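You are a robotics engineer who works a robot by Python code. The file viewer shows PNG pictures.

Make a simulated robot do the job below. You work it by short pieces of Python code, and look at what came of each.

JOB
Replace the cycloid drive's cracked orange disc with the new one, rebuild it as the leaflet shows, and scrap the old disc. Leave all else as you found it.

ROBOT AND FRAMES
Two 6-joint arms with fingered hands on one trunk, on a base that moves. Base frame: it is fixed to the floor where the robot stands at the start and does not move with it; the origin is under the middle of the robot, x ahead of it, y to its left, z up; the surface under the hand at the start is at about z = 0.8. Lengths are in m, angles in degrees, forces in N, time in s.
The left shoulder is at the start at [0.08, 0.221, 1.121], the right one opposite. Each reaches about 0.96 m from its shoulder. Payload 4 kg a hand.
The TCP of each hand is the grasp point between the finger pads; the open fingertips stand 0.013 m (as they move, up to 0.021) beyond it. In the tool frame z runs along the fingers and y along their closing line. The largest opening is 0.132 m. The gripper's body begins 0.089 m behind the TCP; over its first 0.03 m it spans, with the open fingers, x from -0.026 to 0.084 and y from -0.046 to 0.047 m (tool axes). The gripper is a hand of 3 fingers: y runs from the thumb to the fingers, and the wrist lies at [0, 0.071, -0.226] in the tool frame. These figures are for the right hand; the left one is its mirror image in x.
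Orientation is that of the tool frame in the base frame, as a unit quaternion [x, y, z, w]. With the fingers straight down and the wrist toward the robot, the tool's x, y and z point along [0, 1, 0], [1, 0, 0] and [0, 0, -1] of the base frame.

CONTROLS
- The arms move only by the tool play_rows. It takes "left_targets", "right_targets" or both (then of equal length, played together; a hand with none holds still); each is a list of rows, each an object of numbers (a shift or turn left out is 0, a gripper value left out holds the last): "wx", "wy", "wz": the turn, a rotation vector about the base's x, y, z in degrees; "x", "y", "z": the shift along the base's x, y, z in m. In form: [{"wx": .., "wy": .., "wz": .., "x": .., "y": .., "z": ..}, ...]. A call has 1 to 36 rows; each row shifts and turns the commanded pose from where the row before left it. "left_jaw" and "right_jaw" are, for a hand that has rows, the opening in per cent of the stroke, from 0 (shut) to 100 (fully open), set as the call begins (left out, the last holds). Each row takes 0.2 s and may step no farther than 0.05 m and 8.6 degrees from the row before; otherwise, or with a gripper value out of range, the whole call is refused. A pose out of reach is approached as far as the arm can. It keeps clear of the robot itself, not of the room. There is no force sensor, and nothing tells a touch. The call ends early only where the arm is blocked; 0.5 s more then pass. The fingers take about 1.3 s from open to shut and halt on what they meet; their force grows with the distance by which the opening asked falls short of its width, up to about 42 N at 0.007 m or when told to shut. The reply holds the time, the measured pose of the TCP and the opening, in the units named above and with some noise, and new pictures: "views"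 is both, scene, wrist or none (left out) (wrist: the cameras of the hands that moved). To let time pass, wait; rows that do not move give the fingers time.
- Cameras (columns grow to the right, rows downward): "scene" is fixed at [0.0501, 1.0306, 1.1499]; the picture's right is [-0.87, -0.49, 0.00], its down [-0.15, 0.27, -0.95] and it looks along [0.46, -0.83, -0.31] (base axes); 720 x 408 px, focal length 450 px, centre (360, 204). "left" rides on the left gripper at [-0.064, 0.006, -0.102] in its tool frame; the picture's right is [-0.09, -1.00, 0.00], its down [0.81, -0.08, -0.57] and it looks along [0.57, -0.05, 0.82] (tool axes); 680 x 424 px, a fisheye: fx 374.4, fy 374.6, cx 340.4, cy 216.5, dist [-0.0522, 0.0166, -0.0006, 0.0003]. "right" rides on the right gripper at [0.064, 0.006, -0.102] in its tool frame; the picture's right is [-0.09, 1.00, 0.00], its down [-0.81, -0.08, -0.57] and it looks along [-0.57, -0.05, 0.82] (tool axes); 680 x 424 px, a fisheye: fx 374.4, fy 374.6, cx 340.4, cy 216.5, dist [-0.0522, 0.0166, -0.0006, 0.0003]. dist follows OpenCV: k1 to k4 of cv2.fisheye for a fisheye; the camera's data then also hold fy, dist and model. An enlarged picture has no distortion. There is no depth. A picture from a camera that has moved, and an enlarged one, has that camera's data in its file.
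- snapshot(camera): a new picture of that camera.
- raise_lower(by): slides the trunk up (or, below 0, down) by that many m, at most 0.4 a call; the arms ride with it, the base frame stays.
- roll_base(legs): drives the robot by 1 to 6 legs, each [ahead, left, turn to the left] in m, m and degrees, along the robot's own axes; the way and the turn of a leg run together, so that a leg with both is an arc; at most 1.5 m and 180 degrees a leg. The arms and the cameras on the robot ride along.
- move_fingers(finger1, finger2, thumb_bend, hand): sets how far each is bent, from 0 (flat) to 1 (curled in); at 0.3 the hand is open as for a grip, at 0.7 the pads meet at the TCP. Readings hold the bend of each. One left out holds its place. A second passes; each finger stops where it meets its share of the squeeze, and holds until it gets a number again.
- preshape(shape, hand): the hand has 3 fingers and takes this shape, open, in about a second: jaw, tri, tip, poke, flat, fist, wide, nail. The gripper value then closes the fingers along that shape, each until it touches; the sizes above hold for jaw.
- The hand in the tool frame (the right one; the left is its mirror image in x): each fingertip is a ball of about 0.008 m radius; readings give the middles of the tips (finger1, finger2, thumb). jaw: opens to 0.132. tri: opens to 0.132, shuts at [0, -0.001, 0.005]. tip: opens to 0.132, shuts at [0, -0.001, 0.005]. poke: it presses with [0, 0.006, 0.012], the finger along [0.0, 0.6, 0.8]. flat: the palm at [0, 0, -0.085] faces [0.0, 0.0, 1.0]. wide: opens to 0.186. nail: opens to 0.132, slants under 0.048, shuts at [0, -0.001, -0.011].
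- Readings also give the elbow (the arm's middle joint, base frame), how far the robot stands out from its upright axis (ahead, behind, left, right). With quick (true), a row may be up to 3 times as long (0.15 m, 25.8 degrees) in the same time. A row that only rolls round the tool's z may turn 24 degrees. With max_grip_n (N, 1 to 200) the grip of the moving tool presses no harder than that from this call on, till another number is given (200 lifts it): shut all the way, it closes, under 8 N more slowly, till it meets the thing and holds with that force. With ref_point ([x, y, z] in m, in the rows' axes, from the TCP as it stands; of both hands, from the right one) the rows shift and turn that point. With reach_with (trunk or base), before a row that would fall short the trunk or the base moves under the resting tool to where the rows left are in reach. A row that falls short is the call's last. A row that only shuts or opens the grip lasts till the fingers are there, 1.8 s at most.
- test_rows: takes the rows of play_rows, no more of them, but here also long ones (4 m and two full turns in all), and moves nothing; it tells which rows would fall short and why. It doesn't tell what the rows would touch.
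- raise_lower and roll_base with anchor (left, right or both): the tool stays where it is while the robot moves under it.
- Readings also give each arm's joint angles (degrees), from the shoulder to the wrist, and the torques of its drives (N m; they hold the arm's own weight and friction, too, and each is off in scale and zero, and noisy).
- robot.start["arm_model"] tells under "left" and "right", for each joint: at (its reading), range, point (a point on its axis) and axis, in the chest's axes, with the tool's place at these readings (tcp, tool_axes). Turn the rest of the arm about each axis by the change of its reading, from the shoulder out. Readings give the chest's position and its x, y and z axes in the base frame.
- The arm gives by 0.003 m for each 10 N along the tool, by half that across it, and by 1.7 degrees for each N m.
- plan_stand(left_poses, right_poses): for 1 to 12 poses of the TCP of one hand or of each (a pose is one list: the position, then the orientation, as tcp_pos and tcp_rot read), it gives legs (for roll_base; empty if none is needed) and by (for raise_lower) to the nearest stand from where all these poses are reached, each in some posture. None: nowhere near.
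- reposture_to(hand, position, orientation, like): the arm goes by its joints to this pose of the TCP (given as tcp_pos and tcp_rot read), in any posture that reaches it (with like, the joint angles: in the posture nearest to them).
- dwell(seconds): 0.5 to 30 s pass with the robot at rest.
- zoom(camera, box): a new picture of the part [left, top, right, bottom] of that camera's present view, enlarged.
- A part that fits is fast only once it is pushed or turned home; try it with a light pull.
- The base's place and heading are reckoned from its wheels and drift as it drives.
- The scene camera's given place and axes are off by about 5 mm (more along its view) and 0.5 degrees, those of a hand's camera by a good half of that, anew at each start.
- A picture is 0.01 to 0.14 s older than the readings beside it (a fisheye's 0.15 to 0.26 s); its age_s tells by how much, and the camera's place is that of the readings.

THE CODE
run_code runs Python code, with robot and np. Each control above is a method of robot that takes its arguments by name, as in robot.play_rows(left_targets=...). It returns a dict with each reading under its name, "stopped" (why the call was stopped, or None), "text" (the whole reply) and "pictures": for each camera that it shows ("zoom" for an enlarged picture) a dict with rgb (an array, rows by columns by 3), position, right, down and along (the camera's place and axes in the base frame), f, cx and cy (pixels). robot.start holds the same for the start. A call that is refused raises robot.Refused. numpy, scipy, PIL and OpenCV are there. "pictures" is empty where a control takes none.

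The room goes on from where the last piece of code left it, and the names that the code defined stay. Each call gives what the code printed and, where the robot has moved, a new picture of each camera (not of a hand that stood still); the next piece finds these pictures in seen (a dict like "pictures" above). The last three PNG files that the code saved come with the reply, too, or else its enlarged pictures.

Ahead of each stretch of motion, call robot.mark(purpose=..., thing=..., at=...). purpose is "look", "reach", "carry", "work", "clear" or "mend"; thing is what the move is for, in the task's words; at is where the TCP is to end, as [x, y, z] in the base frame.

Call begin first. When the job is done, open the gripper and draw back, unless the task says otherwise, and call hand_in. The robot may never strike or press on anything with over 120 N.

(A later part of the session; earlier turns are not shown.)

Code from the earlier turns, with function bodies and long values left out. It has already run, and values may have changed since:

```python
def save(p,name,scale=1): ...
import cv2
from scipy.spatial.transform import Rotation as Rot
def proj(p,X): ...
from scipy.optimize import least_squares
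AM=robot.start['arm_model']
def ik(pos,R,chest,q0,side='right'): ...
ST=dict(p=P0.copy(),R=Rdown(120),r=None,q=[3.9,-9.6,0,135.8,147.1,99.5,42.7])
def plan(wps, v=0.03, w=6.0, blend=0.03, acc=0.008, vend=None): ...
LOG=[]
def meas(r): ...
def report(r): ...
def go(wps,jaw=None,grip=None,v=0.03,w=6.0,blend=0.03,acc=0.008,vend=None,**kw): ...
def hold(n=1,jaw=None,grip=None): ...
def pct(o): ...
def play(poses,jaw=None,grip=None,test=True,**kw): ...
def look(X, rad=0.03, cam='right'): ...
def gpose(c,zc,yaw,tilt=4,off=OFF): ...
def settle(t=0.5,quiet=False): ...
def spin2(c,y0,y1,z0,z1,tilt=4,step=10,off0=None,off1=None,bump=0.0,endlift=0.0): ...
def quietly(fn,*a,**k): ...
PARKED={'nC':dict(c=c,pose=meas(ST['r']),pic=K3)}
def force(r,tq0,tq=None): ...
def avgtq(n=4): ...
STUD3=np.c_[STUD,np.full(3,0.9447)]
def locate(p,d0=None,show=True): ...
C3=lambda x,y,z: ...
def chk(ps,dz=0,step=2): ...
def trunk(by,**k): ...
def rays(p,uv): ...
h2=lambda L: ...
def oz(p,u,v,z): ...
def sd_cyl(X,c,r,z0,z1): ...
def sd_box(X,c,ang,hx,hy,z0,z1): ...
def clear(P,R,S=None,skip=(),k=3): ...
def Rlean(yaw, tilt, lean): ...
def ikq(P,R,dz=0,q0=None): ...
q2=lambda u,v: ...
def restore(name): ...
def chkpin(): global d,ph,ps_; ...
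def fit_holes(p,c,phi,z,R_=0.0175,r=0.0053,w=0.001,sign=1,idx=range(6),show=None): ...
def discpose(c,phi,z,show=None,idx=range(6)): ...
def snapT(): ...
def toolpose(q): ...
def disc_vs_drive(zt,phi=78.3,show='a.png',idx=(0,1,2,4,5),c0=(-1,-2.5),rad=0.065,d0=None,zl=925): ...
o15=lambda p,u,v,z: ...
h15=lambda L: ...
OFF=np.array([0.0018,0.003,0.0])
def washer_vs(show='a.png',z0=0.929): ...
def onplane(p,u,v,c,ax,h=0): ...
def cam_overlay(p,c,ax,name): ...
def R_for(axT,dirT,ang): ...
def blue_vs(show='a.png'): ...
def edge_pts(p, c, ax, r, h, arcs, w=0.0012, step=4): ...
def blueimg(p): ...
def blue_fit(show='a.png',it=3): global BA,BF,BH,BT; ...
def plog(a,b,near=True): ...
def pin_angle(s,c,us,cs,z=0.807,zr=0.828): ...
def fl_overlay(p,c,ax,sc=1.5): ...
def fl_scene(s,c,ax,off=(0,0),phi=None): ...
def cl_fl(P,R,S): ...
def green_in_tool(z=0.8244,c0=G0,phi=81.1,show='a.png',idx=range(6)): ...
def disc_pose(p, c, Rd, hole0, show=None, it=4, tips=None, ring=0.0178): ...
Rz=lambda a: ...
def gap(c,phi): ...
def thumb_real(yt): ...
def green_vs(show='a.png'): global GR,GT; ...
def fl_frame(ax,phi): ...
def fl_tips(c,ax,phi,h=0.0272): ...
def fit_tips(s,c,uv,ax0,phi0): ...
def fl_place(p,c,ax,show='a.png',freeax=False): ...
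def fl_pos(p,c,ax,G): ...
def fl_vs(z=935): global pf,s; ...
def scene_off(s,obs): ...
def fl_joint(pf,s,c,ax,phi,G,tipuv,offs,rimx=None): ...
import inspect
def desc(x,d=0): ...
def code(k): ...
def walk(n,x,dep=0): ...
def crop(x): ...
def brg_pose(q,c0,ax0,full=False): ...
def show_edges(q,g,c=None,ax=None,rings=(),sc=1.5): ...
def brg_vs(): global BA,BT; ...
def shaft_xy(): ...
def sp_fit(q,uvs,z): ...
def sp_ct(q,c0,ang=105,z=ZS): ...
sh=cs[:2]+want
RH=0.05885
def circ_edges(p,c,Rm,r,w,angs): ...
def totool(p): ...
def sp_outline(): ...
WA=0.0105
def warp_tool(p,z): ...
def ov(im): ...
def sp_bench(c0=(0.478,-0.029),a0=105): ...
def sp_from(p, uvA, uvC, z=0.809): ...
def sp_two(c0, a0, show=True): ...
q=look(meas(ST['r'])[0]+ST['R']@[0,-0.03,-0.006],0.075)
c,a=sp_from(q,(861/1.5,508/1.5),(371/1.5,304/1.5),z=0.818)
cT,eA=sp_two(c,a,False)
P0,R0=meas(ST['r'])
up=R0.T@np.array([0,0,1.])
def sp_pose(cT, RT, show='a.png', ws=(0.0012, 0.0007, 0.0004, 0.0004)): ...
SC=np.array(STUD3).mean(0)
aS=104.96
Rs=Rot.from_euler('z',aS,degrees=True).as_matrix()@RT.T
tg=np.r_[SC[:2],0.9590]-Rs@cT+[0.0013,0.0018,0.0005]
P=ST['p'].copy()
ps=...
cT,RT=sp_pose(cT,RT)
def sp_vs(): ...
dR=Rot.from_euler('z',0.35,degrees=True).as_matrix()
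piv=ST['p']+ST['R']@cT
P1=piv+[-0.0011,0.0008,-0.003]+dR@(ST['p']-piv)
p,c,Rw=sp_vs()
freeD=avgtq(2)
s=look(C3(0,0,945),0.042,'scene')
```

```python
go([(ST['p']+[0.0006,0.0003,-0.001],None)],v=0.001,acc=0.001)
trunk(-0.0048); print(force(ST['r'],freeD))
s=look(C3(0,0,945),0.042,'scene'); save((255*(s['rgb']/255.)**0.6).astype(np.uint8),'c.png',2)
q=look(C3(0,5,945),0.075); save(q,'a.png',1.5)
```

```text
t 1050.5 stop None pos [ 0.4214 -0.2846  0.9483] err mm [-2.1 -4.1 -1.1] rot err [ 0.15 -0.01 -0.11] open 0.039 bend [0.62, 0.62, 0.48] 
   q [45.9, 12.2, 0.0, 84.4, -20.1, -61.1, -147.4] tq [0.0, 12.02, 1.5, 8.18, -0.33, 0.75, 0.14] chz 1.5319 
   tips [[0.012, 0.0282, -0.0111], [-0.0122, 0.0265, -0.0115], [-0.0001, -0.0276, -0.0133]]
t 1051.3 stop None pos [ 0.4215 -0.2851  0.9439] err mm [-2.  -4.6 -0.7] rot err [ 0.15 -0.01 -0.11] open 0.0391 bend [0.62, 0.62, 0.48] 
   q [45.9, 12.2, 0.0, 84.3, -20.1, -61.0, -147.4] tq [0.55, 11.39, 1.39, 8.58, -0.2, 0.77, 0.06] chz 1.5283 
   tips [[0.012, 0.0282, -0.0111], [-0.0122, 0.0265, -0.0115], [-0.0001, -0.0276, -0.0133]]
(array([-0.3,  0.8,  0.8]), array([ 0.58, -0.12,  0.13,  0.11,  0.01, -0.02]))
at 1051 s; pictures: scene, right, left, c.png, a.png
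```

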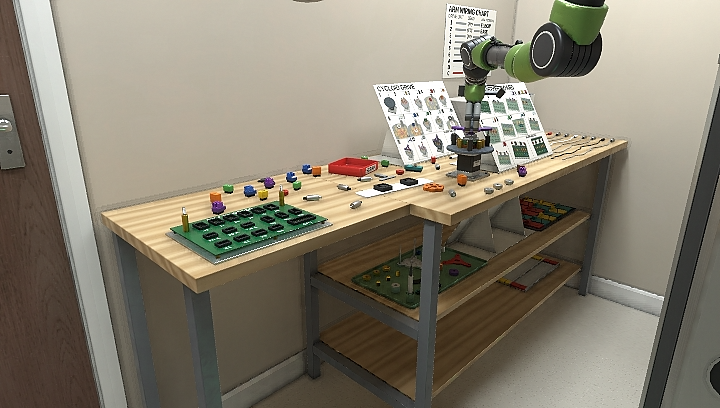

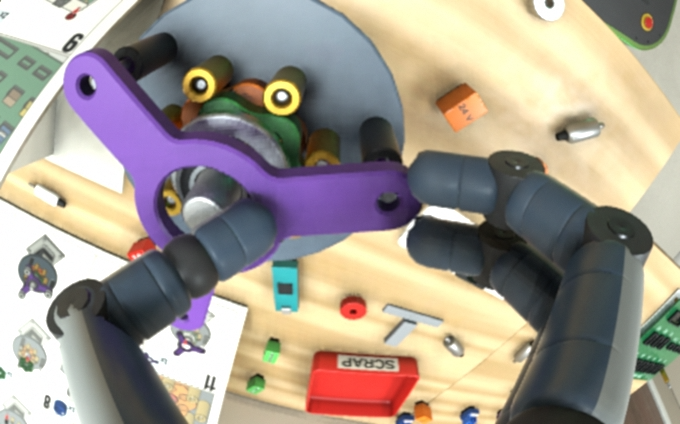

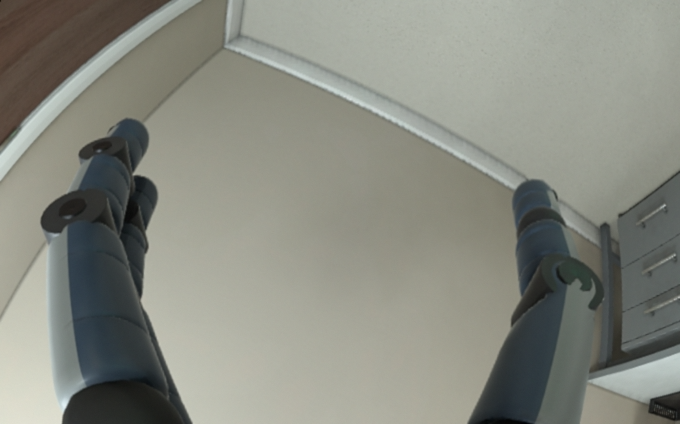

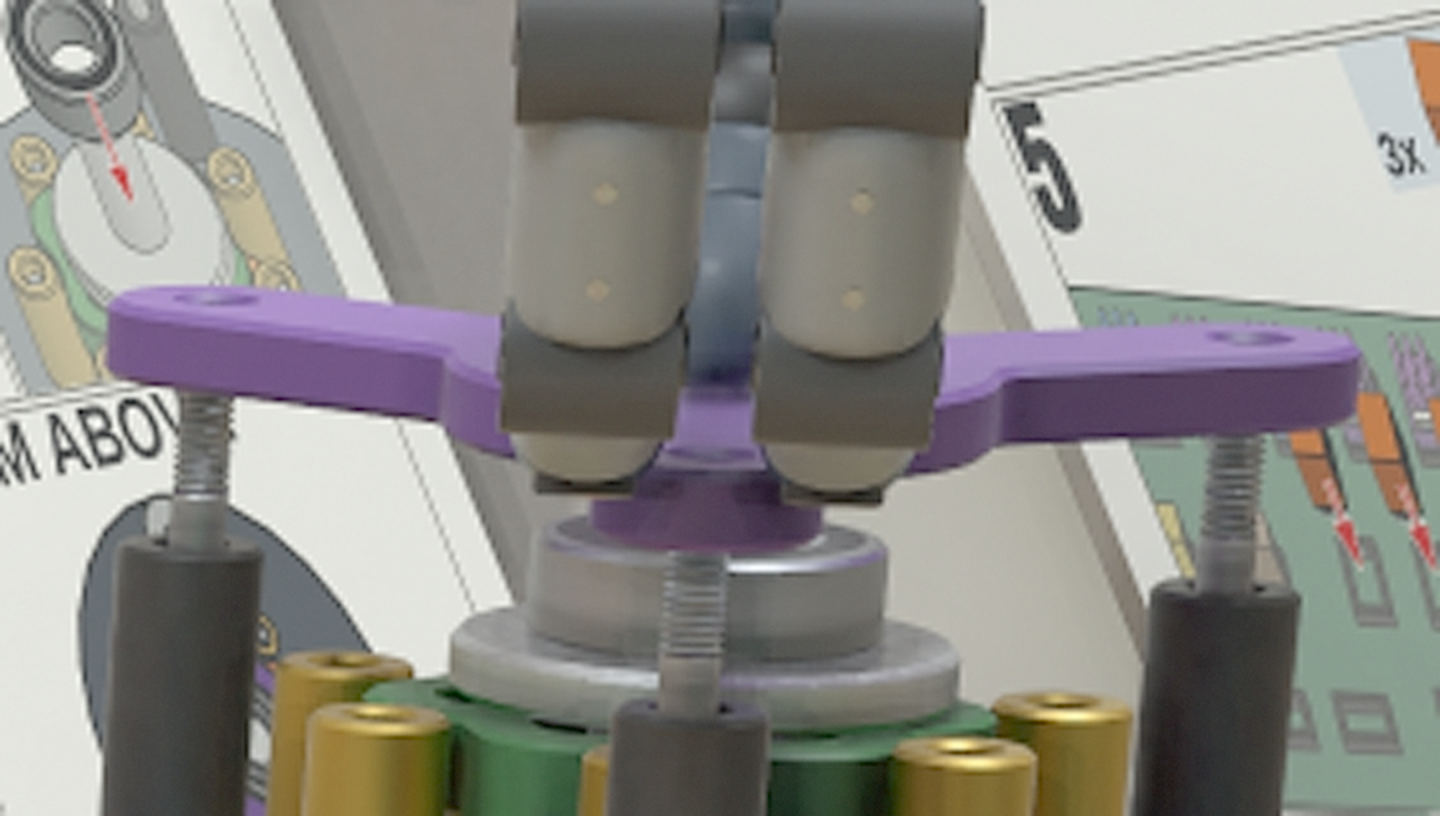

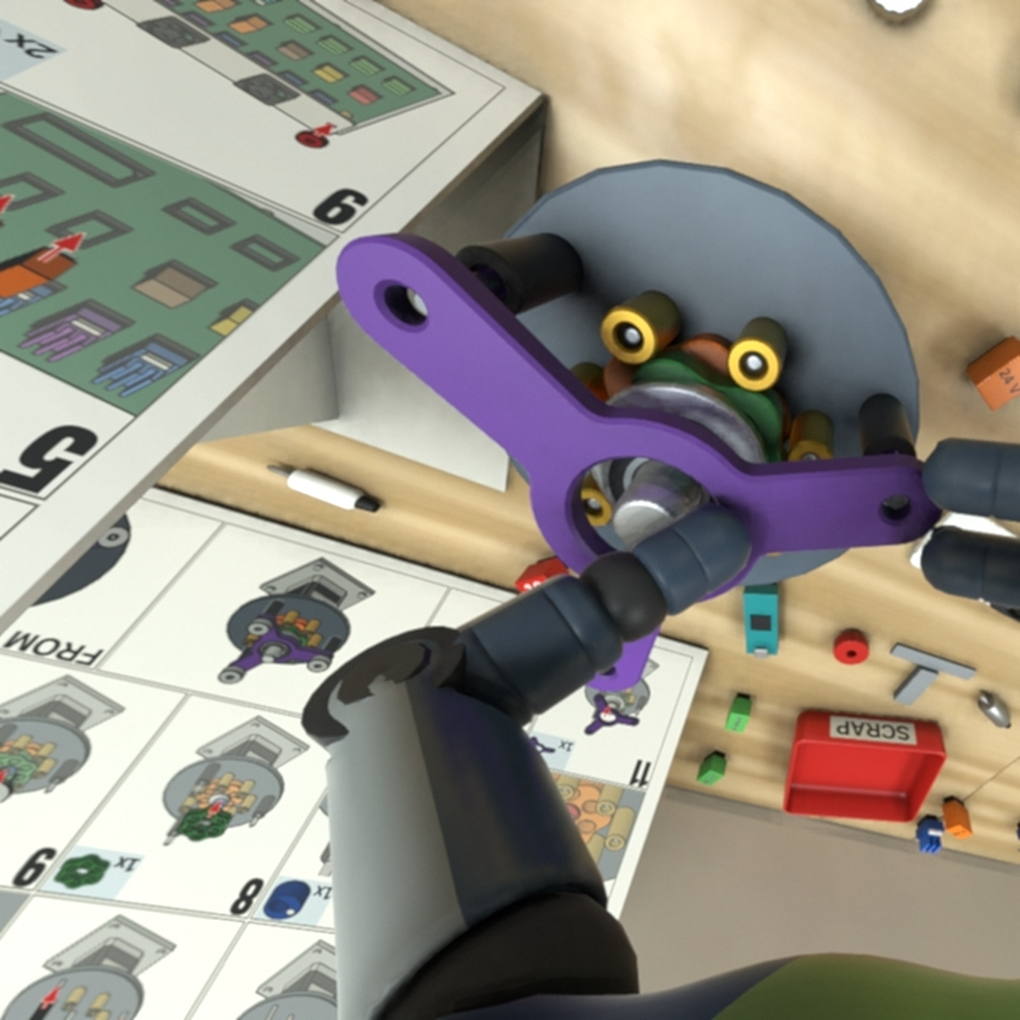

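```python
trunk(-0.001)
robot.mark(purpose='clear',thing='purple spider',at=[float(x) for x in ST['p']])
hold(2,jaw=pct(0.0465)); settle(); print(force(ST['r'],freeD))
s=look(C3(0,0,935),0.042,'scene'); save((255*(s['rgb']/255.)**0.6).astype(np.uint8),'c.png',2)
q=look(C3(0,5,935),0.075); save(q,'a.png',1.5)
```

```text
t 1052.0 stop None pos [ 0.4219 -0.2845  0.9426] err mm [-1.6 -4.  -1. ] rot err [ 0.15 -0.01 -0.11] open 0.0391 bend [0.62, 0.62, 0.48] 
   q [45.9, 12.3, 0.0, 84.0, -20.2, -60.8, -147.3] tq [0.08, 11.09, 1.5, 8.91, -0.39, 0.71, 0.06] chz 1.5284 
   tips [[0.012, 0.0282, -0.0111], [-0.0122, 0.0265, -0.0115], [-0.0001, -0.0276, -0.0133]]
t 1053.2 stop None pos [ 0.4215 -0.2843  0.9431] err mm [-2.  -3.8 -0.5] rot err [ 0.04 -0.03 -0.11] open 0.0461 bend [0.6, 0.59, 0.48] 
   q [45.9, 12.2, 0.0, 84.2, -20.2, -60.8, -147.3] tq [-0.2, 10.44, 1.34, 8.09, -0.28, 0.63, 0.09] chz 1.5284 
   tips [[0.012, 0.031, -0.011], [-0.0121, 0.0309, -0.0101], [-0.0003, -0.0329, -0.0125]]
t 1053.7 stop None pos [ 0.4215 -0.2844  0.9431] err mm [-2.  -3.9 -0.5] rot err [ 0.04 -0.03 -0.11] open 0.0461 bend [0.6, 0.59, 0.48] 
   q [45.9, 12.2, 0.0, 84.2, -20.2, -60.8, -147.3] tq [-0.19, 10.19, 1.39, 7.92, -0.22, 0.53, 0.1] chz 1.5284 
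   tips [[0.012, 0.031, -0.011], [-0.0121, 0.0309, -0.0101], [-0.0003, -0.0329, -0.0125]]
(array([0., 0., 2.]), array([-0.  , -0.29,  0.11, -0.02,  0.  ,  0.02]))
at 1055 s; pictures: scene, right, c.png, a.png
```

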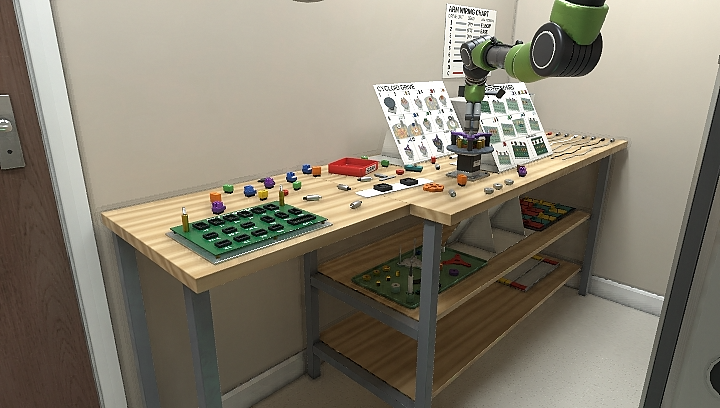

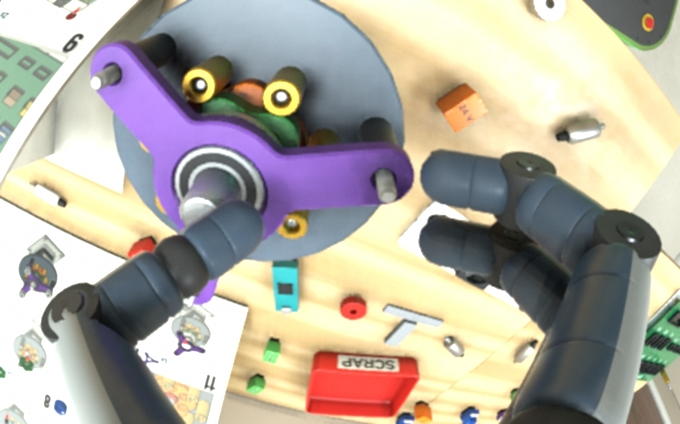

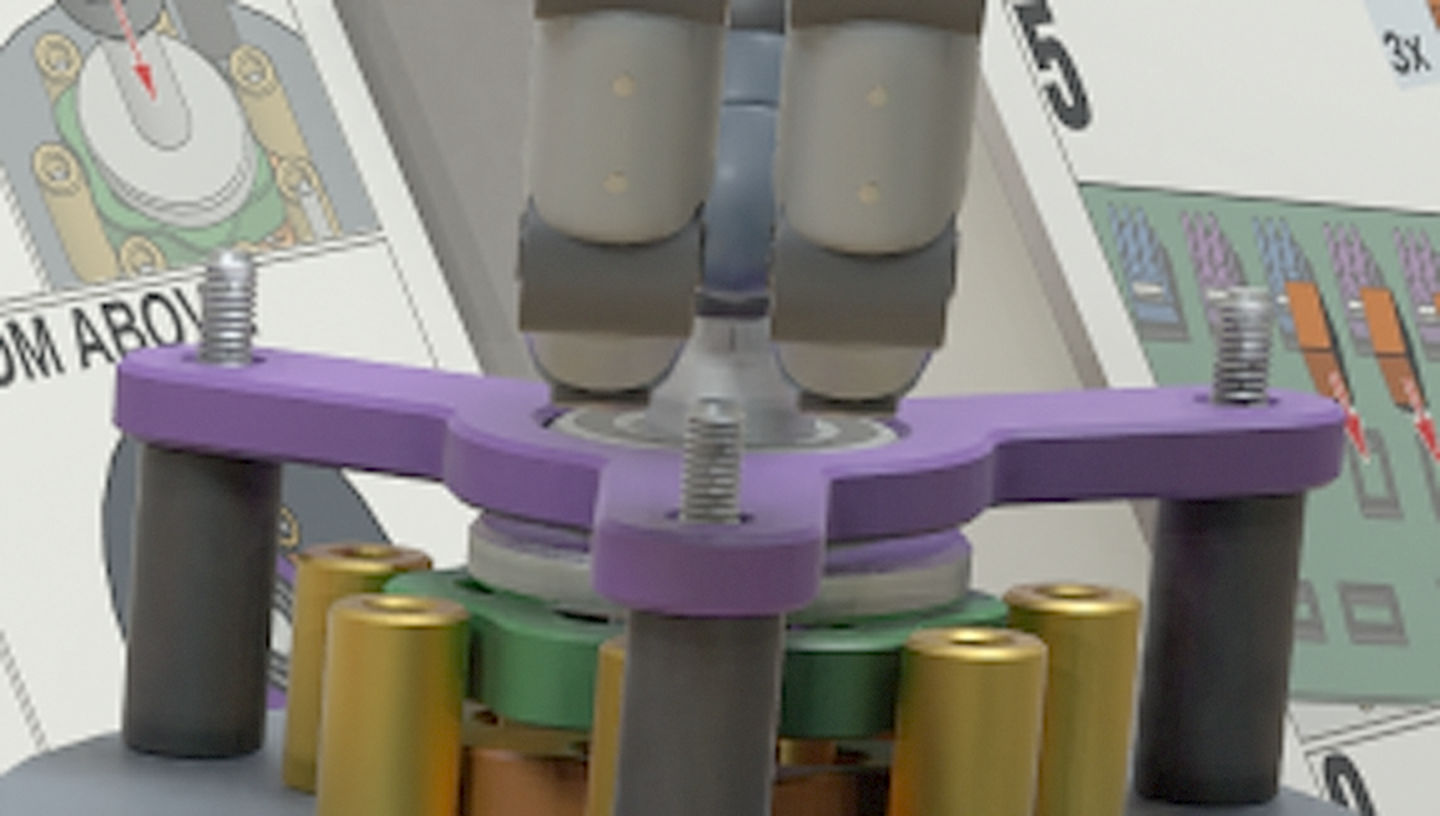

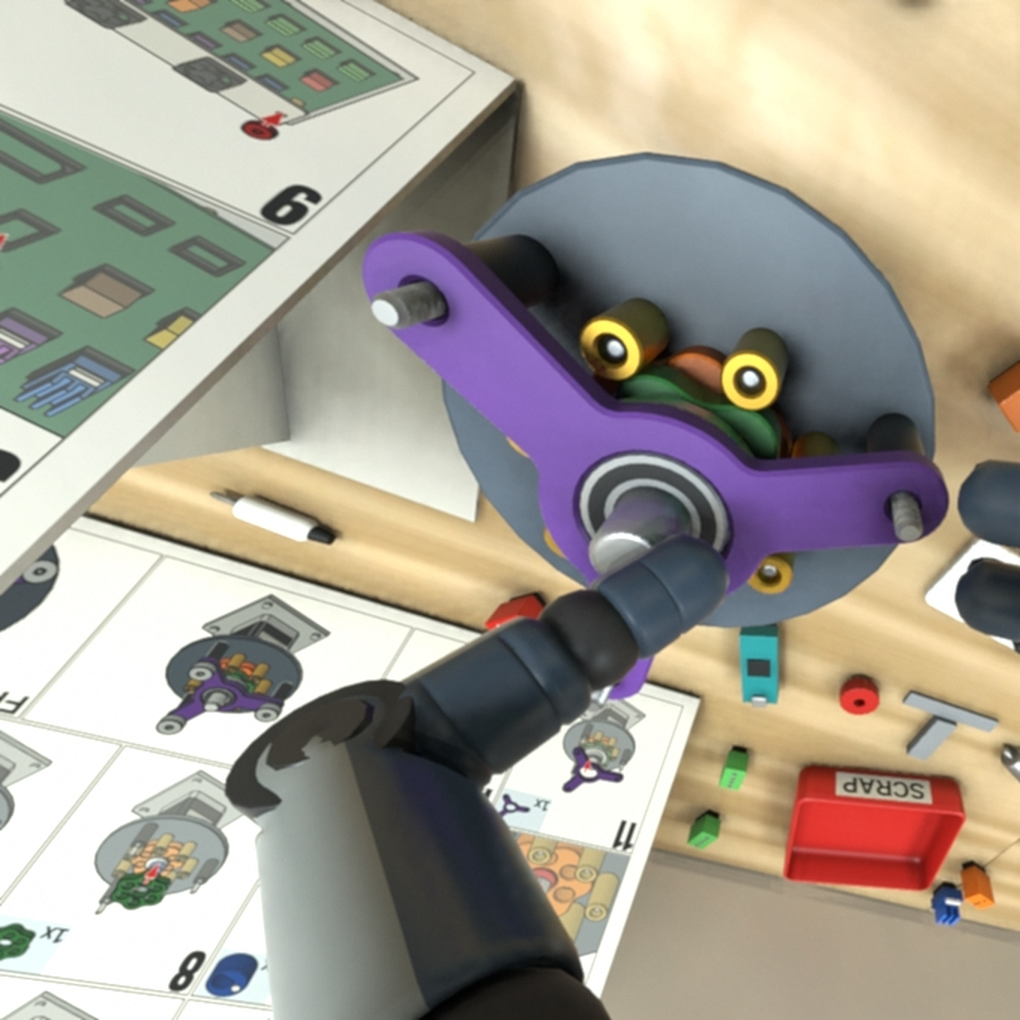

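```python
for i,l in enumerate(LOG):
    r_=l[2]
    if r_['clock']<326:
        P_=np.array(r_['right_tcp_pos']); R_=l[1]
        print(i,r_['clock'],P_,((P_-l[0])*1e3).round(0),'y%.0f'%np.degrees(np.arctan2(R_[1,1],R_[0,1])),'op%.1f'%(r_['right_opening']*1e3),'ch',r_['chest position'][2],'by',r_['robot x, y, heading'][1],np.round(r_['right_joint angles']).astype(int).tolist()[3:],r_['right_joint torques'][6])
print({k:PARKED[k]['c'] for k in ('nA','nB','nC')})
```

```text
2664 [74, -14, -55, -156] 0.11
32 115.8 [ 0.3957 -0.3681  0.948 ] [ 0. -0. -3.] y142 op34.3 ch 1.5825 by 0.2663 [74, 12, -54, 159] 0.05
33 117.3 [ 0.3952 -0.3674  0.9471] [-0.  1. -4.] y142 op16.7 ch 1.5825 by 0.2663 [74, 12, -54, 159] 0.08
34 124.9 [ 0.3947 -0.3695  0.9483] [ 0. -0. -5.] y110 op12.1 ch 1.5818 by 0.2663 [74, -14, -54, -156] 0.2
35 126.8 [ 0.3943 -0.3699  0.9487] [ 0. -0. -5.] y110 op35.1 ch 1.5826 by 0.2663 [74, -14, -54, -156] 0.14
36 127.3 [ 0.3944 -0.3701  0.9486] [ 0. -1. -5.] y110 op35.1 ch 1.5826 by 0.2663 [74, -14, -54, -156] 0.11
37 128.2 [ 0.3919 -0.3677  0.9518] [-1.  1.  1.] y110 op35.1 ch 1.5826 by 0.2663 [75, -14, -55, -157] 0.04
38 129.6 [ 0.3919 -0.3676  0.9517] [-1.  1.  0.] y110 op21.4 ch 1.5826 by 0.2663 [75, -14, -55, -157] 0.05
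39 131.2 [ 0.3922 -0.3665  0.9682] [-0.  2.  1.] y110 op19.6 ch 1.5826 by 0.2663 [78, -13, -58, -157] 0.03
40 131.7 [ 0.3921 -0.3666  0.9681] [-1.  2.  1.] y110 op19.6 ch 1.5826 by 0.2663 [78, -13, -58, -157] 0.07
41 135.1 [ 0.3001 -0.2874  0.8212] [ 0. -0. -0.] y105 op19.6 ch 1.5826 by 0.2663 [69, -21, -37, -146] 0.12
42 135.6 [ 0.3002 -0.2875  0.8214] [ 0. -0.  0.] y105 op19.6 ch 1.5826 by 0.2663 [69, -21, -37, -146] 0.06
43 136.5 [ 0.3007 -0.2869  0.8161] [ 1.  0. -1.] y105 op19.6 ch 1.5826 by 0.2663 [68, -21, -36, -145] 0.11
44 137.6 [ 0.2996 -0.2855  0.8159] [-0.  2. -1.] y105 op34.2 ch 1.5826 by 0.2663 [68, -21, -36, -145] 0.06
45 138.1 [ 0.2996 -0.2855  0.8158] [-0.  2. -1.] y105 op34.2 ch 1.5826 by 0.2663 [68, -21, -36, -145] 0.05
46 142.4 [ 0.4887 -0.3402  1.0153] [-0.  1. -1.] y15 op34.4 ch 1.5829 by 0.2663 [51, -30, -107, -58] 0.13
47 143.7 [ 0.4886 -0.3402  0.9715] [-0.  1. -1.] y15 op34.4 ch 1.5404 by 0.2663 [51, -30, -107, -58] 0.1
48 144.2 [ 0.4887 -0.3399  0.9716] [-0.  1. -1.] y15 op34.4 ch 1.54 by 0.2663 [50, -30, -107, -58] 0.04
49 148.4 [ 0.493  -0.3401  0.9483] [-1.  1.  0.] y153 op34.4 ch 1.5397 by 0.2663 [71, 12, -58, 159] 0.13
50 148.9 [ 0.493  -0.3399  0.9487] [-1.  1.  0.] y153 op34.4 ch 1.5397 by 0.2663 [72, 12, -58, 159] 0.11
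51 150.8 [ 0.4932 -0.3396  0.9483] [-1.  1.  0.] y153 op17.6 ch 1.5397 by 0.2663 [72, 12, -58, 159] -0.13
52 158.4 [ 0.4943 -0.3414  0.9488] [ 1.  1. -0.] y120 op17.5 ch 1.5397 by 0.2664 [71, -13, -58, -158] -0.27
53 160.7 [ 0.4936 -0.3401  0.949 ] [0. 3. 0.] y120 op35.1 ch 1.5405 by 0.2663 [71, -13, -58, -158] 0.13
54 165.5 [ 0.4944 -0.3396  0.9476] [ 0.  2. -0.] y153 op34.5 ch 1.5405 by 0.2663 [71, 12, -58, 159] 0.08
55 167.7 [ 0.4944 -0.3396  0.9472] [ 0.  2. -1.] y153 op17.8 ch 1.5395 by 0.2663 [71, 12, -58, 159] -0.16
56 175.2 [ 0.493  -0.3426  0.9483] [-0.  0. -1.] y120 op17.0 ch 1.5395 by 0.2663 [71, -13, -58, -158] -0.2
57 177.6 [ 0.4939 -0.3411  0.9483] [ 1.  2. -1.] y120 op33.1 ch 1.5413 by 0.2663 [71, -13, -58, -158] 0.15
58 182.4 [ 0.4941 -0.3388  0.9484] [-0.  2. -0.] y153 op33.4 ch 1.5413 by 0.2663 [71, 12, -58, 159] 0.11
59 183.8 [ 0.4941 -0.3387  0.948 ] [-0.  2. -1.] y153 op17.9 ch 1.5413 by 0.2663 [71, 12, -58, 159] 0.11
60 191.3 [ 0.4924 -0.3416  0.9492] [-1.  1. -0.] y120 op14.0 ch 1.5394 by 0.2663 [71, -13, -58, -158] 0.12
61 192.4 [ 0.4933 -0.34    0.9479] [ 0.  3. -2.] y120 op34.5 ch 1.541 by 0.2664 [71, -13, -58, -158] 0.12
62 197.3 [ 0.4948 -0.3401  0.9501] [1. 1. 0.] y153 op34.3 ch 1.541 by 0.2663 [72, 12, -58, 159] 0.11
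63 198.7 [ 0.4948 -0.3388  0.9483] [ 1.  2. -1.] y153 op19.4 ch 1.541 by 0.2663 [72, 12, -58, 159] 0.03
64 206.3 [ 0.4944 -0.3413  0.9506] [1. 1. 0.] y120 op16.6 ch 1.5388 by 0.2664 [72, -13, -58, -158] -0.28
65 207.5 [ 0.4931 -0.3407  0.9493] [-0.  2. -1.] y120 op34.5 ch 1.539 by 0.2663 [72, -13, -58, -158] 0.13
66 212.4 [ 0.4935 -0.3374  0.9502] [-1.  4. -0.] y153 op33.9 ch 1.539 by 0.2663 [72, 12, -58, 160] 0.13
67 213.8 [ 0.4932 -0.3372  0.9499] [-1.  4. -1.] y153 op16.3 ch 1.539 by 0.2663 [72, 12, -58, 160] 0.03
68 221.3 [ 0.4961 -0.3401  0.9504] [ 3.  3. -0.] y120 op14.6 ch 1.54 by 0.2664 [72, -13, -59, -158] -0.27
69 222.9 [ 0.4944 -0.3414  0.9537] [ 1.  1. -1.] y120 op14.7 ch 1.54 by 0.2663 [72, -13, -59, -158] -0.24
70 223.4 [ 0.4944 -0.3415  0.9538] [ 1.  1. -1.] y120 op14.5 ch 1.54 by 0.2663 [72, -13, -59, -158] -0.24
71 224.4 [ 0.4951 -0.341   0.9522] [2. 2. 1.] y120 op14.8 ch 1.54 by 0.2663 [72, -13, -59, -158] -0.31
72 225.6 [ 0.4938 -0.3401  0.9509] [ 1.  3. -0.] y120 op33.5 ch 1.5401 by 0.2663 [72, -13, -59, -158] 0.11
73 226.1 [ 0.4939 -0.3399  0.951 ] [ 1.  3. -0.] y120 op33.2 ch 1.5401 by 0.2663 [72, -13, -59, -158] 0.09
74 227.2 [ 0.4921 -0.3455  0.9512] [-0. -2. -0.] y120 op33.2 ch 1.5401 by 0.2663 [72, -13, -58, -158] 0.03
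75 228.8 [ 0.4916 -0.3451  0.9508] [-1. -1. -0.] y120 op19.5 ch 1.5401 by 0.2663 [71, -13, -58, -158] 0.14
76 230.3 [ 0.4917 -0.3444  0.9691] [-1. -1. -0.] y120 op19.3 ch 1.5401 by 0.2663 [75, -12, -62, -159] 0.1
77 230.8 [ 0.4917 -0.3442  0.9691] [-1. -0. -0.] y120 op19.3 ch 1.5401 by 0.2663 [75, -12, -62, -159] 0.08
78 235.0 [ 0.3169 -0.225   0.8167] [ 0. -0.  0.] y108 op19.4 ch 1.5395 by 0.2663 [84, -22, -46, -142] 0.11
79 236.6 [ 0.3167 -0.2249  0.8169] [ 0. -0.  1.] y108 op34.0 ch 1.5395 by 0.2663 [84, -22, -46, -142] 0.1
80 237.1 [ 0.3168 -0.2249  0.8169] [ 0. -0.  1.] y108 op33.9 ch 1.5395 by 0.2663 [84, -22, -46, -142] 0.11
81 244.9 [ 0.4171 -0.2671  0.9758] [-0.  1. -0.] y15 op33.9 ch 1.5859 by 0.3374 [61, -31, -105, -62] 0.03
82 245.4 [ 0.417  -0.2669  0.9756] [-0.  2. -0.] y15 op33.9 ch 1.5859 by 0.3374 [61, -31, -105, -62] 0.06
83 249.6 [ 0.4233 -0.2715  0.9485] [ 2. -1.  0.] y146 op33.9 ch 1.5859 by 0.3374 [74, 12, -54, 159] 0.02
84 250.1 [ 0.4228 -0.2717  0.9484] [ 1. -1.  0.] y146 op33.9 ch 1.5859 by 0.3374 [75, 12, -54, 159] 0.04
85 251.7 [ 0.4231 -0.2709  0.9501] [2. 0. 2.] y146 op17.5 ch 1.5859 by 0.3374 [74, 12, -54, 159] 0.07
86 259.4 [ 0.4206 -0.2732  0.9497] [ 0. -2.  1.] y114 op17.9 ch 1.5859 by 0.3374 [75, -13, -54, -157] 0.14
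87 261.0 [ 0.4216 -0.271   0.9494] [1. 0. 0.] y114 op38.6 ch 1.5859 by 0.3374 [75, -13, -54, -156] 0.08
88 265.8 [ 0.4211 -0.2707  0.9484] [-0. -1.  0.] y146 op34.5 ch 1.5859 by 0.3374 [75, 12, -54, 159] 0.08
89 267.6 [ 0.4213 -0.2704  0.9483] [-0. -0.  0.] y146 op19.7 ch 1.5859 by 0.3374 [75, 13, -54, 159] 0.04
90 275.2 [ 0.4197 -0.2724  0.9482] [-1. -1. -1.] y114 op19.6 ch 1.5867 by 0.3374 [74, -14, -54, -156] 0.31
91 276.8 [ 0.421  -0.2721  0.9489] [ 1. -1. -0.] y114 op37.1 ch 1.5853 by 0.3374 [75, -14, -54, -156] 0.11
92 281.6 [ 0.4212 -0.2723  0.9474] [-0. -2. -1.] y146 op35.9 ch 1.5862 by 0.3374 [74, 12, -54, 159] 0.11
93 283.4 [ 0.4211 -0.271   0.9479] [-0. -1.  0.] y146 op20.8 ch 1.5862 by 0.3374 [74, 12, -54, 159] 0.05
94 291.0 [ 0.4201 -0.2727  0.9482] [-0. -1. -2.] y114 op19.2 ch 1.5862 by 0.3374 [75, -14, -54, -156] -0.13
95 292.6 [ 0.4198 -0.2727  0.9486] [-1. -1. -1.] y114 op36.9 ch 1.5862 by 0.3374 [75, -14, -54, -156] 0.03
96 297.5 [ 0.4208 -0.2685  0.9487] [-1.  2. -1.] y146 op34.7 ch 1.5862 by 0.3374 [75, 12, -54, 159] 0.14
97 298.9 [ 0.421  -0.2684  0.9485] [-0.  2. -0.] y146 op18.4 ch 1.5861 by 0.3374 [75, 12, -54, 159] 0.03
98 306.3 [ 0.42   -0.2716  0.9507] [-0. -0.  0.] y114 op17.0 ch 1.5862 by 0.3375 [75, -14, -55, -156] -0.11
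99 308.0 [ 0.4204 -0.2725  0.9493] [ 0. -1. -1.] y114 op33.8 ch 1.5862 by 0.3374 [75, -14, -55, -156] 0.12
100 311.6 [ 0.418 -0.265  0.952] [-1.  1.  1.] y-110 op33.9 ch 1.5862 by 0.3374 [54, 30, -102, 57] 0.08
101 312.9 [ 0.4186 -0.2664  0.9516] [-0. -1. -0.] y-110 op18.4 ch 1.5849 by 0.3374 [54, 30, -102, 57] 0.13
102 318.1 [ 0.419  -0.2711  0.9497] [-1.  0. -1.] y114 op19.8 ch 1.5858 by 0.3374 [75, -14, -55, -156] 0.24
103 320.3 [ 0.4198 -0.2705  0.9674] [-1.  1. -1.] y114 op19.8 ch 1.5857 by 0.3374 [79, -13, -58, -157] 0.01
104 324.4 [ 0.3316 -0.162   0.816 ] [-2. -0.  0.] y108 op19.3 ch 1.5857 by 0.3374 [70, -26, -38, -135] 0.17
105 325.5 [ 0.3316 -0.1621  0.8163] [-2. -0.  1.] y108 op33.9 ch 1.5852 by 0.3374 [71, -26, -38, -135] 0.07
{'nA': array([ 0.3283, -0.1584,  0.815 ]), 'nB': array([ 0.3142, -0.2213,  0.8155]), 'nC': array([ 0.2973, -0.2851,  0.8167])}
at 1055 s; pictures: none, as the robot has not moved
```

```python
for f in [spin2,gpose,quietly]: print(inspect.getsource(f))
print('OFF',OFF,'sh',sh)
print(AM['right']['range'])
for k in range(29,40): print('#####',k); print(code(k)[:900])
for i,l in enumerate(LOG[:32]):
    r_=l[2]; P_=np.array(r_['right_tcp_pos']); R_=l[1]
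    print(i,r_['clock'],P_,((P_-l[0])*1e3).round(0),'y%.0f'%np.degrees(np.arctan2(R_[1,1],R_[0,1])),'op%.1f'%(r_['right_opening']*1e3),'ch',r_['chest position'][2],'by',r_['robot x, y, heading'][1],np.round(r_['right_joint angles']).astype(int).tolist()[3:],r_['right_joint torques'][6])
```

```text
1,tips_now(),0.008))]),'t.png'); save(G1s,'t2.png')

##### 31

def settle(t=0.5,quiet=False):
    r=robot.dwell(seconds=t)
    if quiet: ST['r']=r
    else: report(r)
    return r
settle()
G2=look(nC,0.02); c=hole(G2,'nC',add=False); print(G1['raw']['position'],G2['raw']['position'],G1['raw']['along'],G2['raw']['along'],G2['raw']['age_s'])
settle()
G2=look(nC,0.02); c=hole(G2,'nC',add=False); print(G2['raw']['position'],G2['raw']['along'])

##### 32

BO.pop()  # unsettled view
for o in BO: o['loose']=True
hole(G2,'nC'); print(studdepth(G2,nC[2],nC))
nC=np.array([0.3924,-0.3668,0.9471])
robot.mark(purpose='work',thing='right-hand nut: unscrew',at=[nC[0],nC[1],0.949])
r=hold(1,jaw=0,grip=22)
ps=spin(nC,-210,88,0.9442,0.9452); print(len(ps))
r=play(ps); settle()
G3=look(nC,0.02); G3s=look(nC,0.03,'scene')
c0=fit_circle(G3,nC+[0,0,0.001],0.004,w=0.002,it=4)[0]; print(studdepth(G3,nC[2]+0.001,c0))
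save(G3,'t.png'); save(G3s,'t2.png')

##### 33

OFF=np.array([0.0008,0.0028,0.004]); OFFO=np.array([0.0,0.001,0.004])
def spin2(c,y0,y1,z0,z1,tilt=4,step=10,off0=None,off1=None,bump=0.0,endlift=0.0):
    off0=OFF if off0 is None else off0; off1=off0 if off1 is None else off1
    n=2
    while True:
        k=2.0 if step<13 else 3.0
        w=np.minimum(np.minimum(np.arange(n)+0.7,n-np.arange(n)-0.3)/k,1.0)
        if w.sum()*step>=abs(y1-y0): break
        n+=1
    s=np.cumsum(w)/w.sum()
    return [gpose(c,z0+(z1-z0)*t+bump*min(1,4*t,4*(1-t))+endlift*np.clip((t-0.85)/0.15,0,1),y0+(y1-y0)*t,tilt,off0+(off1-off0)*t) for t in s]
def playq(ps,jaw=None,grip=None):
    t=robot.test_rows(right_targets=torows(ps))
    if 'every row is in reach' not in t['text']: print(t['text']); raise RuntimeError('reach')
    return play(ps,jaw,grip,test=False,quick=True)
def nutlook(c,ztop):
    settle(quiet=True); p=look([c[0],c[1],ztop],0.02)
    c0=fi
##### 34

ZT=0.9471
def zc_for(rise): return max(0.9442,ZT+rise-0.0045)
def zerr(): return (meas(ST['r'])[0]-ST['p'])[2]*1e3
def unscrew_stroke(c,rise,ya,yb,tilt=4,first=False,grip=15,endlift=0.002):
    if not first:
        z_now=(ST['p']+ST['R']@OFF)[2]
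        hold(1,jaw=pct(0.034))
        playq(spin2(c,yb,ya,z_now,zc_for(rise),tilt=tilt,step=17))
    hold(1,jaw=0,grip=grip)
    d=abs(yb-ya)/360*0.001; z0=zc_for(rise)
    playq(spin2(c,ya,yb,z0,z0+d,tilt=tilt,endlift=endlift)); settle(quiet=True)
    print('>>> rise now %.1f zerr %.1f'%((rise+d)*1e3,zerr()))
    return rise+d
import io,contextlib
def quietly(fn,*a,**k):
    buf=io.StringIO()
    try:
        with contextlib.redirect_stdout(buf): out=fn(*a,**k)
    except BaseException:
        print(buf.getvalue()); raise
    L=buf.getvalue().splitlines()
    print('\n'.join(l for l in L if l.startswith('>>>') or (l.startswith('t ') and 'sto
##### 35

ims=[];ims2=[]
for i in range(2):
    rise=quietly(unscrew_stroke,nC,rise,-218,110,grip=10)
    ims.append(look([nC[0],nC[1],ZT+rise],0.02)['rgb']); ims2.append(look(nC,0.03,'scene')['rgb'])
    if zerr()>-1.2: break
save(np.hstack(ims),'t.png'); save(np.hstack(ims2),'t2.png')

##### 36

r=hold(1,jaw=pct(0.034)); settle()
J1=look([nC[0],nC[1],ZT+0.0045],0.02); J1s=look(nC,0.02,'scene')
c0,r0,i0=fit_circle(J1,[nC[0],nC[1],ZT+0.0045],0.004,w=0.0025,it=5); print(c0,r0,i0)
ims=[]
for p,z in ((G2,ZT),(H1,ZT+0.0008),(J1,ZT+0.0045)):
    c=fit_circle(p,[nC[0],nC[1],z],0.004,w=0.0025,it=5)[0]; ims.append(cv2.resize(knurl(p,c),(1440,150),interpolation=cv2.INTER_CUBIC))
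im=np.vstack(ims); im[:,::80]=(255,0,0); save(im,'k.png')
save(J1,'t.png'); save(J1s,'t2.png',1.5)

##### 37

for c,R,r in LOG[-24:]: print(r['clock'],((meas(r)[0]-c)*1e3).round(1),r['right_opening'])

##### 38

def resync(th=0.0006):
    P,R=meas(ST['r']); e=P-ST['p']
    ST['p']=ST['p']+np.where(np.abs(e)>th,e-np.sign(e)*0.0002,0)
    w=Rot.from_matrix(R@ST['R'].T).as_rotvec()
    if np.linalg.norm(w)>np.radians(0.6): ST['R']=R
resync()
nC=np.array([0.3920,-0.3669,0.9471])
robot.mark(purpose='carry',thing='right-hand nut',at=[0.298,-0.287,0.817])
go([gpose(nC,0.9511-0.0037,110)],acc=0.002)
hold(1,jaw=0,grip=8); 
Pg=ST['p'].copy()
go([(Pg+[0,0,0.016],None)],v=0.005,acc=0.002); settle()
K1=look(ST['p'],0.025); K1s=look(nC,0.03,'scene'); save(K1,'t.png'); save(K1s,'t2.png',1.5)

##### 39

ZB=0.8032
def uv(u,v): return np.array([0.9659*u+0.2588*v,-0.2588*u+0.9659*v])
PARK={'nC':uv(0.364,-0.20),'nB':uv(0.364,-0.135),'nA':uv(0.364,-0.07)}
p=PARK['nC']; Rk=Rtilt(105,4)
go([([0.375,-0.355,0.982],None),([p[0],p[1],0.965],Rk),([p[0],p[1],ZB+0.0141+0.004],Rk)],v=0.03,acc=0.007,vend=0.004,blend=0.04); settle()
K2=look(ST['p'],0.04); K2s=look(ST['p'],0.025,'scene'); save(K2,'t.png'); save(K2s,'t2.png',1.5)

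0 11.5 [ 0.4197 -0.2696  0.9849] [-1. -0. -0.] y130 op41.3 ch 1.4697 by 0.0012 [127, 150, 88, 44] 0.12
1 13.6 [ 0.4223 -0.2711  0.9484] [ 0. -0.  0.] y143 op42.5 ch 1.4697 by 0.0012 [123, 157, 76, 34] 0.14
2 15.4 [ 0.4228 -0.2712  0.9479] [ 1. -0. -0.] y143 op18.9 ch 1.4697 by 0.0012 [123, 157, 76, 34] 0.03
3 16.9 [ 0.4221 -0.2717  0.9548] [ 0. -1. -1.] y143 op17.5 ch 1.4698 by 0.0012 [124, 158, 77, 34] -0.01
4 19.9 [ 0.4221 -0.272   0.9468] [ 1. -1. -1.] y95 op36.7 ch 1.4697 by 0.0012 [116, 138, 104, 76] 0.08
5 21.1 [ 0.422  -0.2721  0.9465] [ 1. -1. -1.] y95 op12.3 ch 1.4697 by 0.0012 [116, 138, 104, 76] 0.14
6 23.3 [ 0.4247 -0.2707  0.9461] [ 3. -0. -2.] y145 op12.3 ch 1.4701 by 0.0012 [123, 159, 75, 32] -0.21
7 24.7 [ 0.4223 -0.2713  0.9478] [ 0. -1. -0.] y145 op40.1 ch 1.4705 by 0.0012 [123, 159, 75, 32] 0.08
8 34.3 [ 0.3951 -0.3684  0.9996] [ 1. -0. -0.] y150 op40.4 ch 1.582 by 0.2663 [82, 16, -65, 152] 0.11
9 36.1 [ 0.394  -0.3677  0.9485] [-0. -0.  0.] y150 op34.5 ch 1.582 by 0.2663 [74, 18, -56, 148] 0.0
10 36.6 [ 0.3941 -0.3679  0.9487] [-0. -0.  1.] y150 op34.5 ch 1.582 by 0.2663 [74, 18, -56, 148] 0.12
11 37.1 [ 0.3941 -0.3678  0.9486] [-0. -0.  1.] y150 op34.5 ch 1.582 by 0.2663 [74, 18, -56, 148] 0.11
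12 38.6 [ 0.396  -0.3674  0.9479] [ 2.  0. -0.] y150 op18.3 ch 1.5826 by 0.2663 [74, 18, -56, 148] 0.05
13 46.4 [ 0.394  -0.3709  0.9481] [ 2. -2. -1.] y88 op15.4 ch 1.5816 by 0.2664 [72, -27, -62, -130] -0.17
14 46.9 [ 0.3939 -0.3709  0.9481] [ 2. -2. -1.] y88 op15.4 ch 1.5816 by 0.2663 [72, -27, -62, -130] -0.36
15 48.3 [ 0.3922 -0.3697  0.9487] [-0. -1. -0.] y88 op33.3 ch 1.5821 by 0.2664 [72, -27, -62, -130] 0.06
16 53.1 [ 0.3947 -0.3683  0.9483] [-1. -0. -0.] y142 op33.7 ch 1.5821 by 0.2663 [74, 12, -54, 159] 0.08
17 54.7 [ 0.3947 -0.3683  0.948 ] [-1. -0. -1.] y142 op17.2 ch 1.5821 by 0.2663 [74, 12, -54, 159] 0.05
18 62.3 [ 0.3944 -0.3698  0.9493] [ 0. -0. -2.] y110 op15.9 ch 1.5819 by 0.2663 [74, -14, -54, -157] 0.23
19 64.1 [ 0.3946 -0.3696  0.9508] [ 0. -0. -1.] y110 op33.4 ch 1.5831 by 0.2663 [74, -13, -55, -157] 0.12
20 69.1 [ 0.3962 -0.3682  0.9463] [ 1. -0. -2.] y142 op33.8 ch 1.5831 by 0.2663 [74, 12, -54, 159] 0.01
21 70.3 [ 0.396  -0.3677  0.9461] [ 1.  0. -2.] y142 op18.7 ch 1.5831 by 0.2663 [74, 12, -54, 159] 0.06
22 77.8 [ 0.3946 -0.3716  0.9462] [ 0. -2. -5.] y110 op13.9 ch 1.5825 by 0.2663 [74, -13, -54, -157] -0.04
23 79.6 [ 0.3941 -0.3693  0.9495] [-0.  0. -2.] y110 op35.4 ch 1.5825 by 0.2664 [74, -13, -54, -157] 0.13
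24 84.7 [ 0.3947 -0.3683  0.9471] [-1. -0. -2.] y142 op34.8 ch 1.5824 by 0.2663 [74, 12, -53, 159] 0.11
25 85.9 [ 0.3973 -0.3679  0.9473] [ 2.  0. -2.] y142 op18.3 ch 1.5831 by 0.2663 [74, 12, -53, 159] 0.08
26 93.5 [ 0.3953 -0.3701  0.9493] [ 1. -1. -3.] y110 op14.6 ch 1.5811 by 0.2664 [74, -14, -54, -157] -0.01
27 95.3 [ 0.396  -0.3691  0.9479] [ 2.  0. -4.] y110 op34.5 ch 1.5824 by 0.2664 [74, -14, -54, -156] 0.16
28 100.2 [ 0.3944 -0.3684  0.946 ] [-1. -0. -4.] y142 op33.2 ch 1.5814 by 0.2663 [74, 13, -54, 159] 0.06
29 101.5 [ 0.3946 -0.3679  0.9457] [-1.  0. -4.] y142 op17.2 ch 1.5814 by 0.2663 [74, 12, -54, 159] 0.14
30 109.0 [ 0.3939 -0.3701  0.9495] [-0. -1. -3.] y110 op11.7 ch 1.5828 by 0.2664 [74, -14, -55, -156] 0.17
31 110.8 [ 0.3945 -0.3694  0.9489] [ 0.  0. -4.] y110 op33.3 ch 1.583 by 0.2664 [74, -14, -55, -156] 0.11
at 1055 s; pictures: none, as the robot has not moved
```

```python
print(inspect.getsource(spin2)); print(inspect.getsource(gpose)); print('OFF',OFF,'sh',sh); print(AM['right']['range'])
ch0=np.array(ST['r']['chest position'])
for n,S_ in zip('ABC',STUD3):
    for chz in (1.585,1.56,1.54,1.52,1.50,1.48,1.46):
        ch=np.r_[ch0[:2],chz]; s_=ch+sh; az=np.degrees(np.arctan2(S_[1]-s_[1],S_[0]-s_[0])); o=[]
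        for z in (0.9435,0.948):
            P,R=gpose(S_,z,az); q_,e=ik(P,R,ch,[-az,45,0,30,0,-110,0]); o.append((q_[[1,3,5]].round(0).tolist(),round(e*1e3,1)))
        print(n,chz,round(az),o)
```

```text
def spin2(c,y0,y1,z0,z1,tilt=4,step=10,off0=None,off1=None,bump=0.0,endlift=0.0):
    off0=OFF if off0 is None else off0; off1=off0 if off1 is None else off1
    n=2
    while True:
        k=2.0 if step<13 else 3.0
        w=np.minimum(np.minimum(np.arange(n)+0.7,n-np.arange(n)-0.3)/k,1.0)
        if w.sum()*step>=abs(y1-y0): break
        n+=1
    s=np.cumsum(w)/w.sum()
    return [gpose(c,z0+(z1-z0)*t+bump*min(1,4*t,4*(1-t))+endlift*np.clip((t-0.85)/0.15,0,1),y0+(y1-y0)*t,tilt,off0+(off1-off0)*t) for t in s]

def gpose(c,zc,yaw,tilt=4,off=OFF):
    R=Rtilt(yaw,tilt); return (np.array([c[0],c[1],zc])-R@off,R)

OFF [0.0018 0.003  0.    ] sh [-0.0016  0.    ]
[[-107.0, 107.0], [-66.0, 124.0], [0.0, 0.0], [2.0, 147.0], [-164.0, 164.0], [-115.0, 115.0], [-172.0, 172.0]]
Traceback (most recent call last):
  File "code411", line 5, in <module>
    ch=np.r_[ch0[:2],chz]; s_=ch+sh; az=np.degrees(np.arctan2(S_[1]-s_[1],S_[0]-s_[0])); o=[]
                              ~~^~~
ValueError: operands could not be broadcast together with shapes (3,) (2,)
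at 1055 s; pictures: none, as the robot has not moved
```

```python
import re
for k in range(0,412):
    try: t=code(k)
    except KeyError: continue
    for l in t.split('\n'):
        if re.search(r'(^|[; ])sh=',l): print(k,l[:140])
print(AM['right'].keys()); print(np.array(AM['right']['point'])[:2])
```

```text
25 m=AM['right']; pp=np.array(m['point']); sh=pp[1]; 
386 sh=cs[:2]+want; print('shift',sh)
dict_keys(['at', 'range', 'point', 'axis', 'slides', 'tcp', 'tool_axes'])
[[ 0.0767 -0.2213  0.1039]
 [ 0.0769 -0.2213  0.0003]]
at 1055 s; pictures: none, as the robot has not moved
```

```python
sh=np.array(AM['right']['point'])[1]
for n,S_ in zip('ABC',STUD3):
    for chz in (1.585,1.56,1.54,1.52,1.50,1.48,1.46):
        ch=np.r_[ch0[:2],chz]; s_=ch+sh; az=np.degrees(np.arctan2(S_[1]-s_[1],S_[0]-s_[0])); o=[]
        for z in (0.9435,0.948):
            P,R=gpose(S_,z,az); q_,e=ik(P,R,ch,[-az,45,0,30,0,-110,0]); o.append((q_[[1,3,5]].round(0).tolist(),round(e*1e3,1)))
        print(n,chz,round(az),o)
print('old stands')
for n,S_,ch in (('C',STUD3[2],[0.003,0.2663,1.582]),('B',STUD3[1],[0.003,0.2663,1.540]),('A',STUD3[0],[0.003,0.3374,1.586])):
    ch=np.array(ch); s_=ch+sh; az=np.degrees(np.arctan2(S_[1]-s_[1],S_[0]-s_[0])); o=[]
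    for z in (0.9435,0.948):
        P,R=gpose(S_,z,az); q_,e=ik(P,R,ch,[-az,45,0,30,0,-110,0]); o.append((q_[[1,3,5]].round(0).tolist(),round(e*1e3,1)))
    print(n,round(az),o)
```

```text
A 1.585 -49 [([35.0, 41.0, -112.0], 0.0), ([34.0, 43.0, -113.0], 0.0)]
A 1.56 -49 [([35.0, 44.0, -115.0], 9.1), ([35.0, 43.0, -115.0], 12.5)]
A 1.54 -49 [([39.0, 39.0, -115.0], 23.8), ([40.0, 36.0, -115.0], 26.8)]
A 1.52 -49 [([46.0, 27.0, -115.0], 35.9), ([48.0, 25.0, -115.0], 38.2)]
A 1.5 -49 [([52.0, 17.0, -115.0], 44.7), ([54.0, 15.0, -115.0], 46.3)]
A 1.48 -49 [([61.0, 2.0, -110.0], 49.3), ([62.0, 2.0, -111.0], 50.7)]
A 1.46 -49 [([63.0, 2.0, -113.0], 55.1), ([63.0, 2.0, -114.0], 56.4)]
B 1.585 -48 [([52.0, 12.0, -91.0], 41.9), ([52.0, 12.0, -92.0], 40.3)]
B 1.56 -48 [([54.0, 12.0, -95.0], 33.0), ([54.0, 12.0, -95.0], 31.4)]
B 1.54 -48 [([55.0, 12.0, -98.0], 26.3), ([55.0, 12.0, -98.0], 24.8)]
B 1.52 -48 [([57.0, 12.0, -101.0], 19.9), ([57.0, 12.0, -101.0], 18.6)]
B 1.5 -48 [([58.0, 12.0, -103.0], 14.0), ([58.0, 12.0, -104.0], 12.7)]
B 1.48 -48 [([60.0, 12.0, -106.0], 8.4), ([60.0, 12.0, -107.0], 7.1)]
B 1.46 -48 [([61.0, 12.0, -109.0], 3.1), ([62.0, 12.0, -109.0], 2.0)]
C 1.585 -57 [([51.0, 12.0, -95.0], 19.5), ([51.0, 12.0, -95.0], 17.8)]
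C 1.56 -57 [([53.0, 12.0, -99.0], 10.5), ([53.0, 12.0, -99.0], 8.9)]
C 1.54 -57 [([54.0, 12.0, -102.0], 3.6), ([54.0, 12.0, -102.0], 2.1)]
C 1.52 -57 [([50.0, 25.0, -110.0], 0.0), ([49.0, 27.0, -112.0], 0.0)]
C 1.5 -57 [([48.0, 30.0, -115.0], 3.5), ([49.0, 29.0, -115.0], 5.7)]
C 1.48 -57 [([53.0, 24.0, -115.0], 12.6), ([54.0, 22.0, -115.0], 14.4)]
C 1.46 -57 [([58.0, 17.0, -115.0], 19.7), ([59.0, 16.0, -115.0], 21.1)]
old stands
C -53 [([35.0, 40.0, -112.0], 0.0), ([35.0, 42.0, -113.0], 0.0)]
B -43 [([47.0, 27.0, -109.0], 0.0), ([46.0, 29.0, -111.0], 0.0)]
A -49 [([34.0, 41.0, -112.0], 0.0), ([34.0, 43.0, -113.0], 0.0)]
at 1055 s; pictures: none, as the robot has not moved
```

```python
robot.mark(purpose='clear',thing='purple spider',at=[0.4215,-0.284,1.0])
print(ST['r']['trunk travel left (down, up)'])
trunk(round(ST['r']['trunk travel left (down, up)'][1]-0.003,3))
p=look(C3(0,0,933),0.08); save(p,'a.png',1.5)
r=robot.preshape(shape='jaw',hand='right'); report(r)
NB={k:np.array(PARKED[k]['c']) for k in ('nA','nB','nC')}
P,R=gpose(np.r_[NB['nA'][:2]+[0.0005,-0.001],0],0.836,110)
robot.mark(purpose='reach',thing='first nut',at=[float(P[0]),float(P[1]),0.815])
ps=plan([((0.37,-0.21,0.99),None),(P+[0.002,0,0.07],R),(P,R)],v=0.035,acc=0.008,vend=0.005,blend=0.04)
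print(len(ps),chk(ps))
play(ps,jaw=pct(0.038)); settle()
q=look(np.r_[NB['nA'][:2],0.815],0.03); save(q,'b.png',1.5)
s=look(np.r_[NB['nA'][:2],0.82],0.025,'scene'); save(s,'c.png',1.5)
```

```text
[-0.779, 0.061]
t 1055.9 stop None pos [ 0.4215 -0.285   1.0012] err mm [-2.  -4.5 -0.4] rot err [ 0.04 -0.03 -0.11] open 0.0461 bend [0.6, 0.59, 0.48] 
   q [45.9, 12.3, 0.0, 84.2, -20.1, -60.9, -147.4] tq [-0.05, 10.8, 1.3, 8.46, -0.18, 0.54, 0.05] chz 1.5841 
   tips [[0.012, 0.031, -0.011], [-0.0121, 0.0309, -0.0101], [-0.0003, -0.0329, -0.0125]]
t 1056.8 stop None pos [ 0.4213 -0.2847  1.0014] err mm [-2.2 -4.2 -0.2] rot err [ 0.04 -0.03 -0.11] open 0.1303 bend [0.31, 0.31, 0.31] 
   q [45.9, 12.2, 0.0, 84.3, -20.1, -61.0, -147.4] tq [0.51, 12.04, 1.24, 8.27, -0.19, 0.61, 0.09] chz 1.584 
   tips [[0.0117, 0.0733, 0.0045], [-0.0113, 0.0723, 0.0049], [-0.0001, -0.0726, 0.0054]]
13 [(85, -61, 0.0), (91, -62, 0.0), (97, -61, 0.0), (94, -55, 0.0), (87, -48, 0.0), (80, -43, 0.0), (77, -41, 0.0), (77, -41, 0.0)]
t 1059.8 stop None pos [ 0.3283 -0.1654  0.8391] err mm [-1.1 -4.4 -0.8] rot err [ 0.23 -0.2  -0.07] open 0.0379 bend [0.58, 0.58, 0.59] 
   q [45.1, -4.5, 0.0, 77.3, -21.3, -41.4, -143.0] tq [-0.04, 5.57, 1.5, 7.65, -0.27, 0.62, 0.12] chz 1.5851 
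   tips [[0.0127, 0.027, 0.005], [-0.0123, 0.0268, 0.0053], [0.0001, -0.0285, 0.0031]]
t 1060.3 stop None pos [ 0.3285 -0.1656  0.8393] err mm [-0.9 -4.6 -0.6] rot err [ 0.13 -0.33 -0.07] open 0.0378 bend [0.58, 0.58, 0.59] 
   q [45.1, -4.5, 0.0, 77.4, -21.3, -41.3, -143.0] tq [-0.37, 4.82, 1.34, 7.98, -0.14, 0.57, 0.06] chz 1.5851 
   tips [[0.0127, 0.027, 0.005], [-0.0123, 0.0268, 0.0053], [0.0001, -0.0285, 0.0031]]
at 1060 s; pictures: scene, right, left, a.png, b.png, c.png
```

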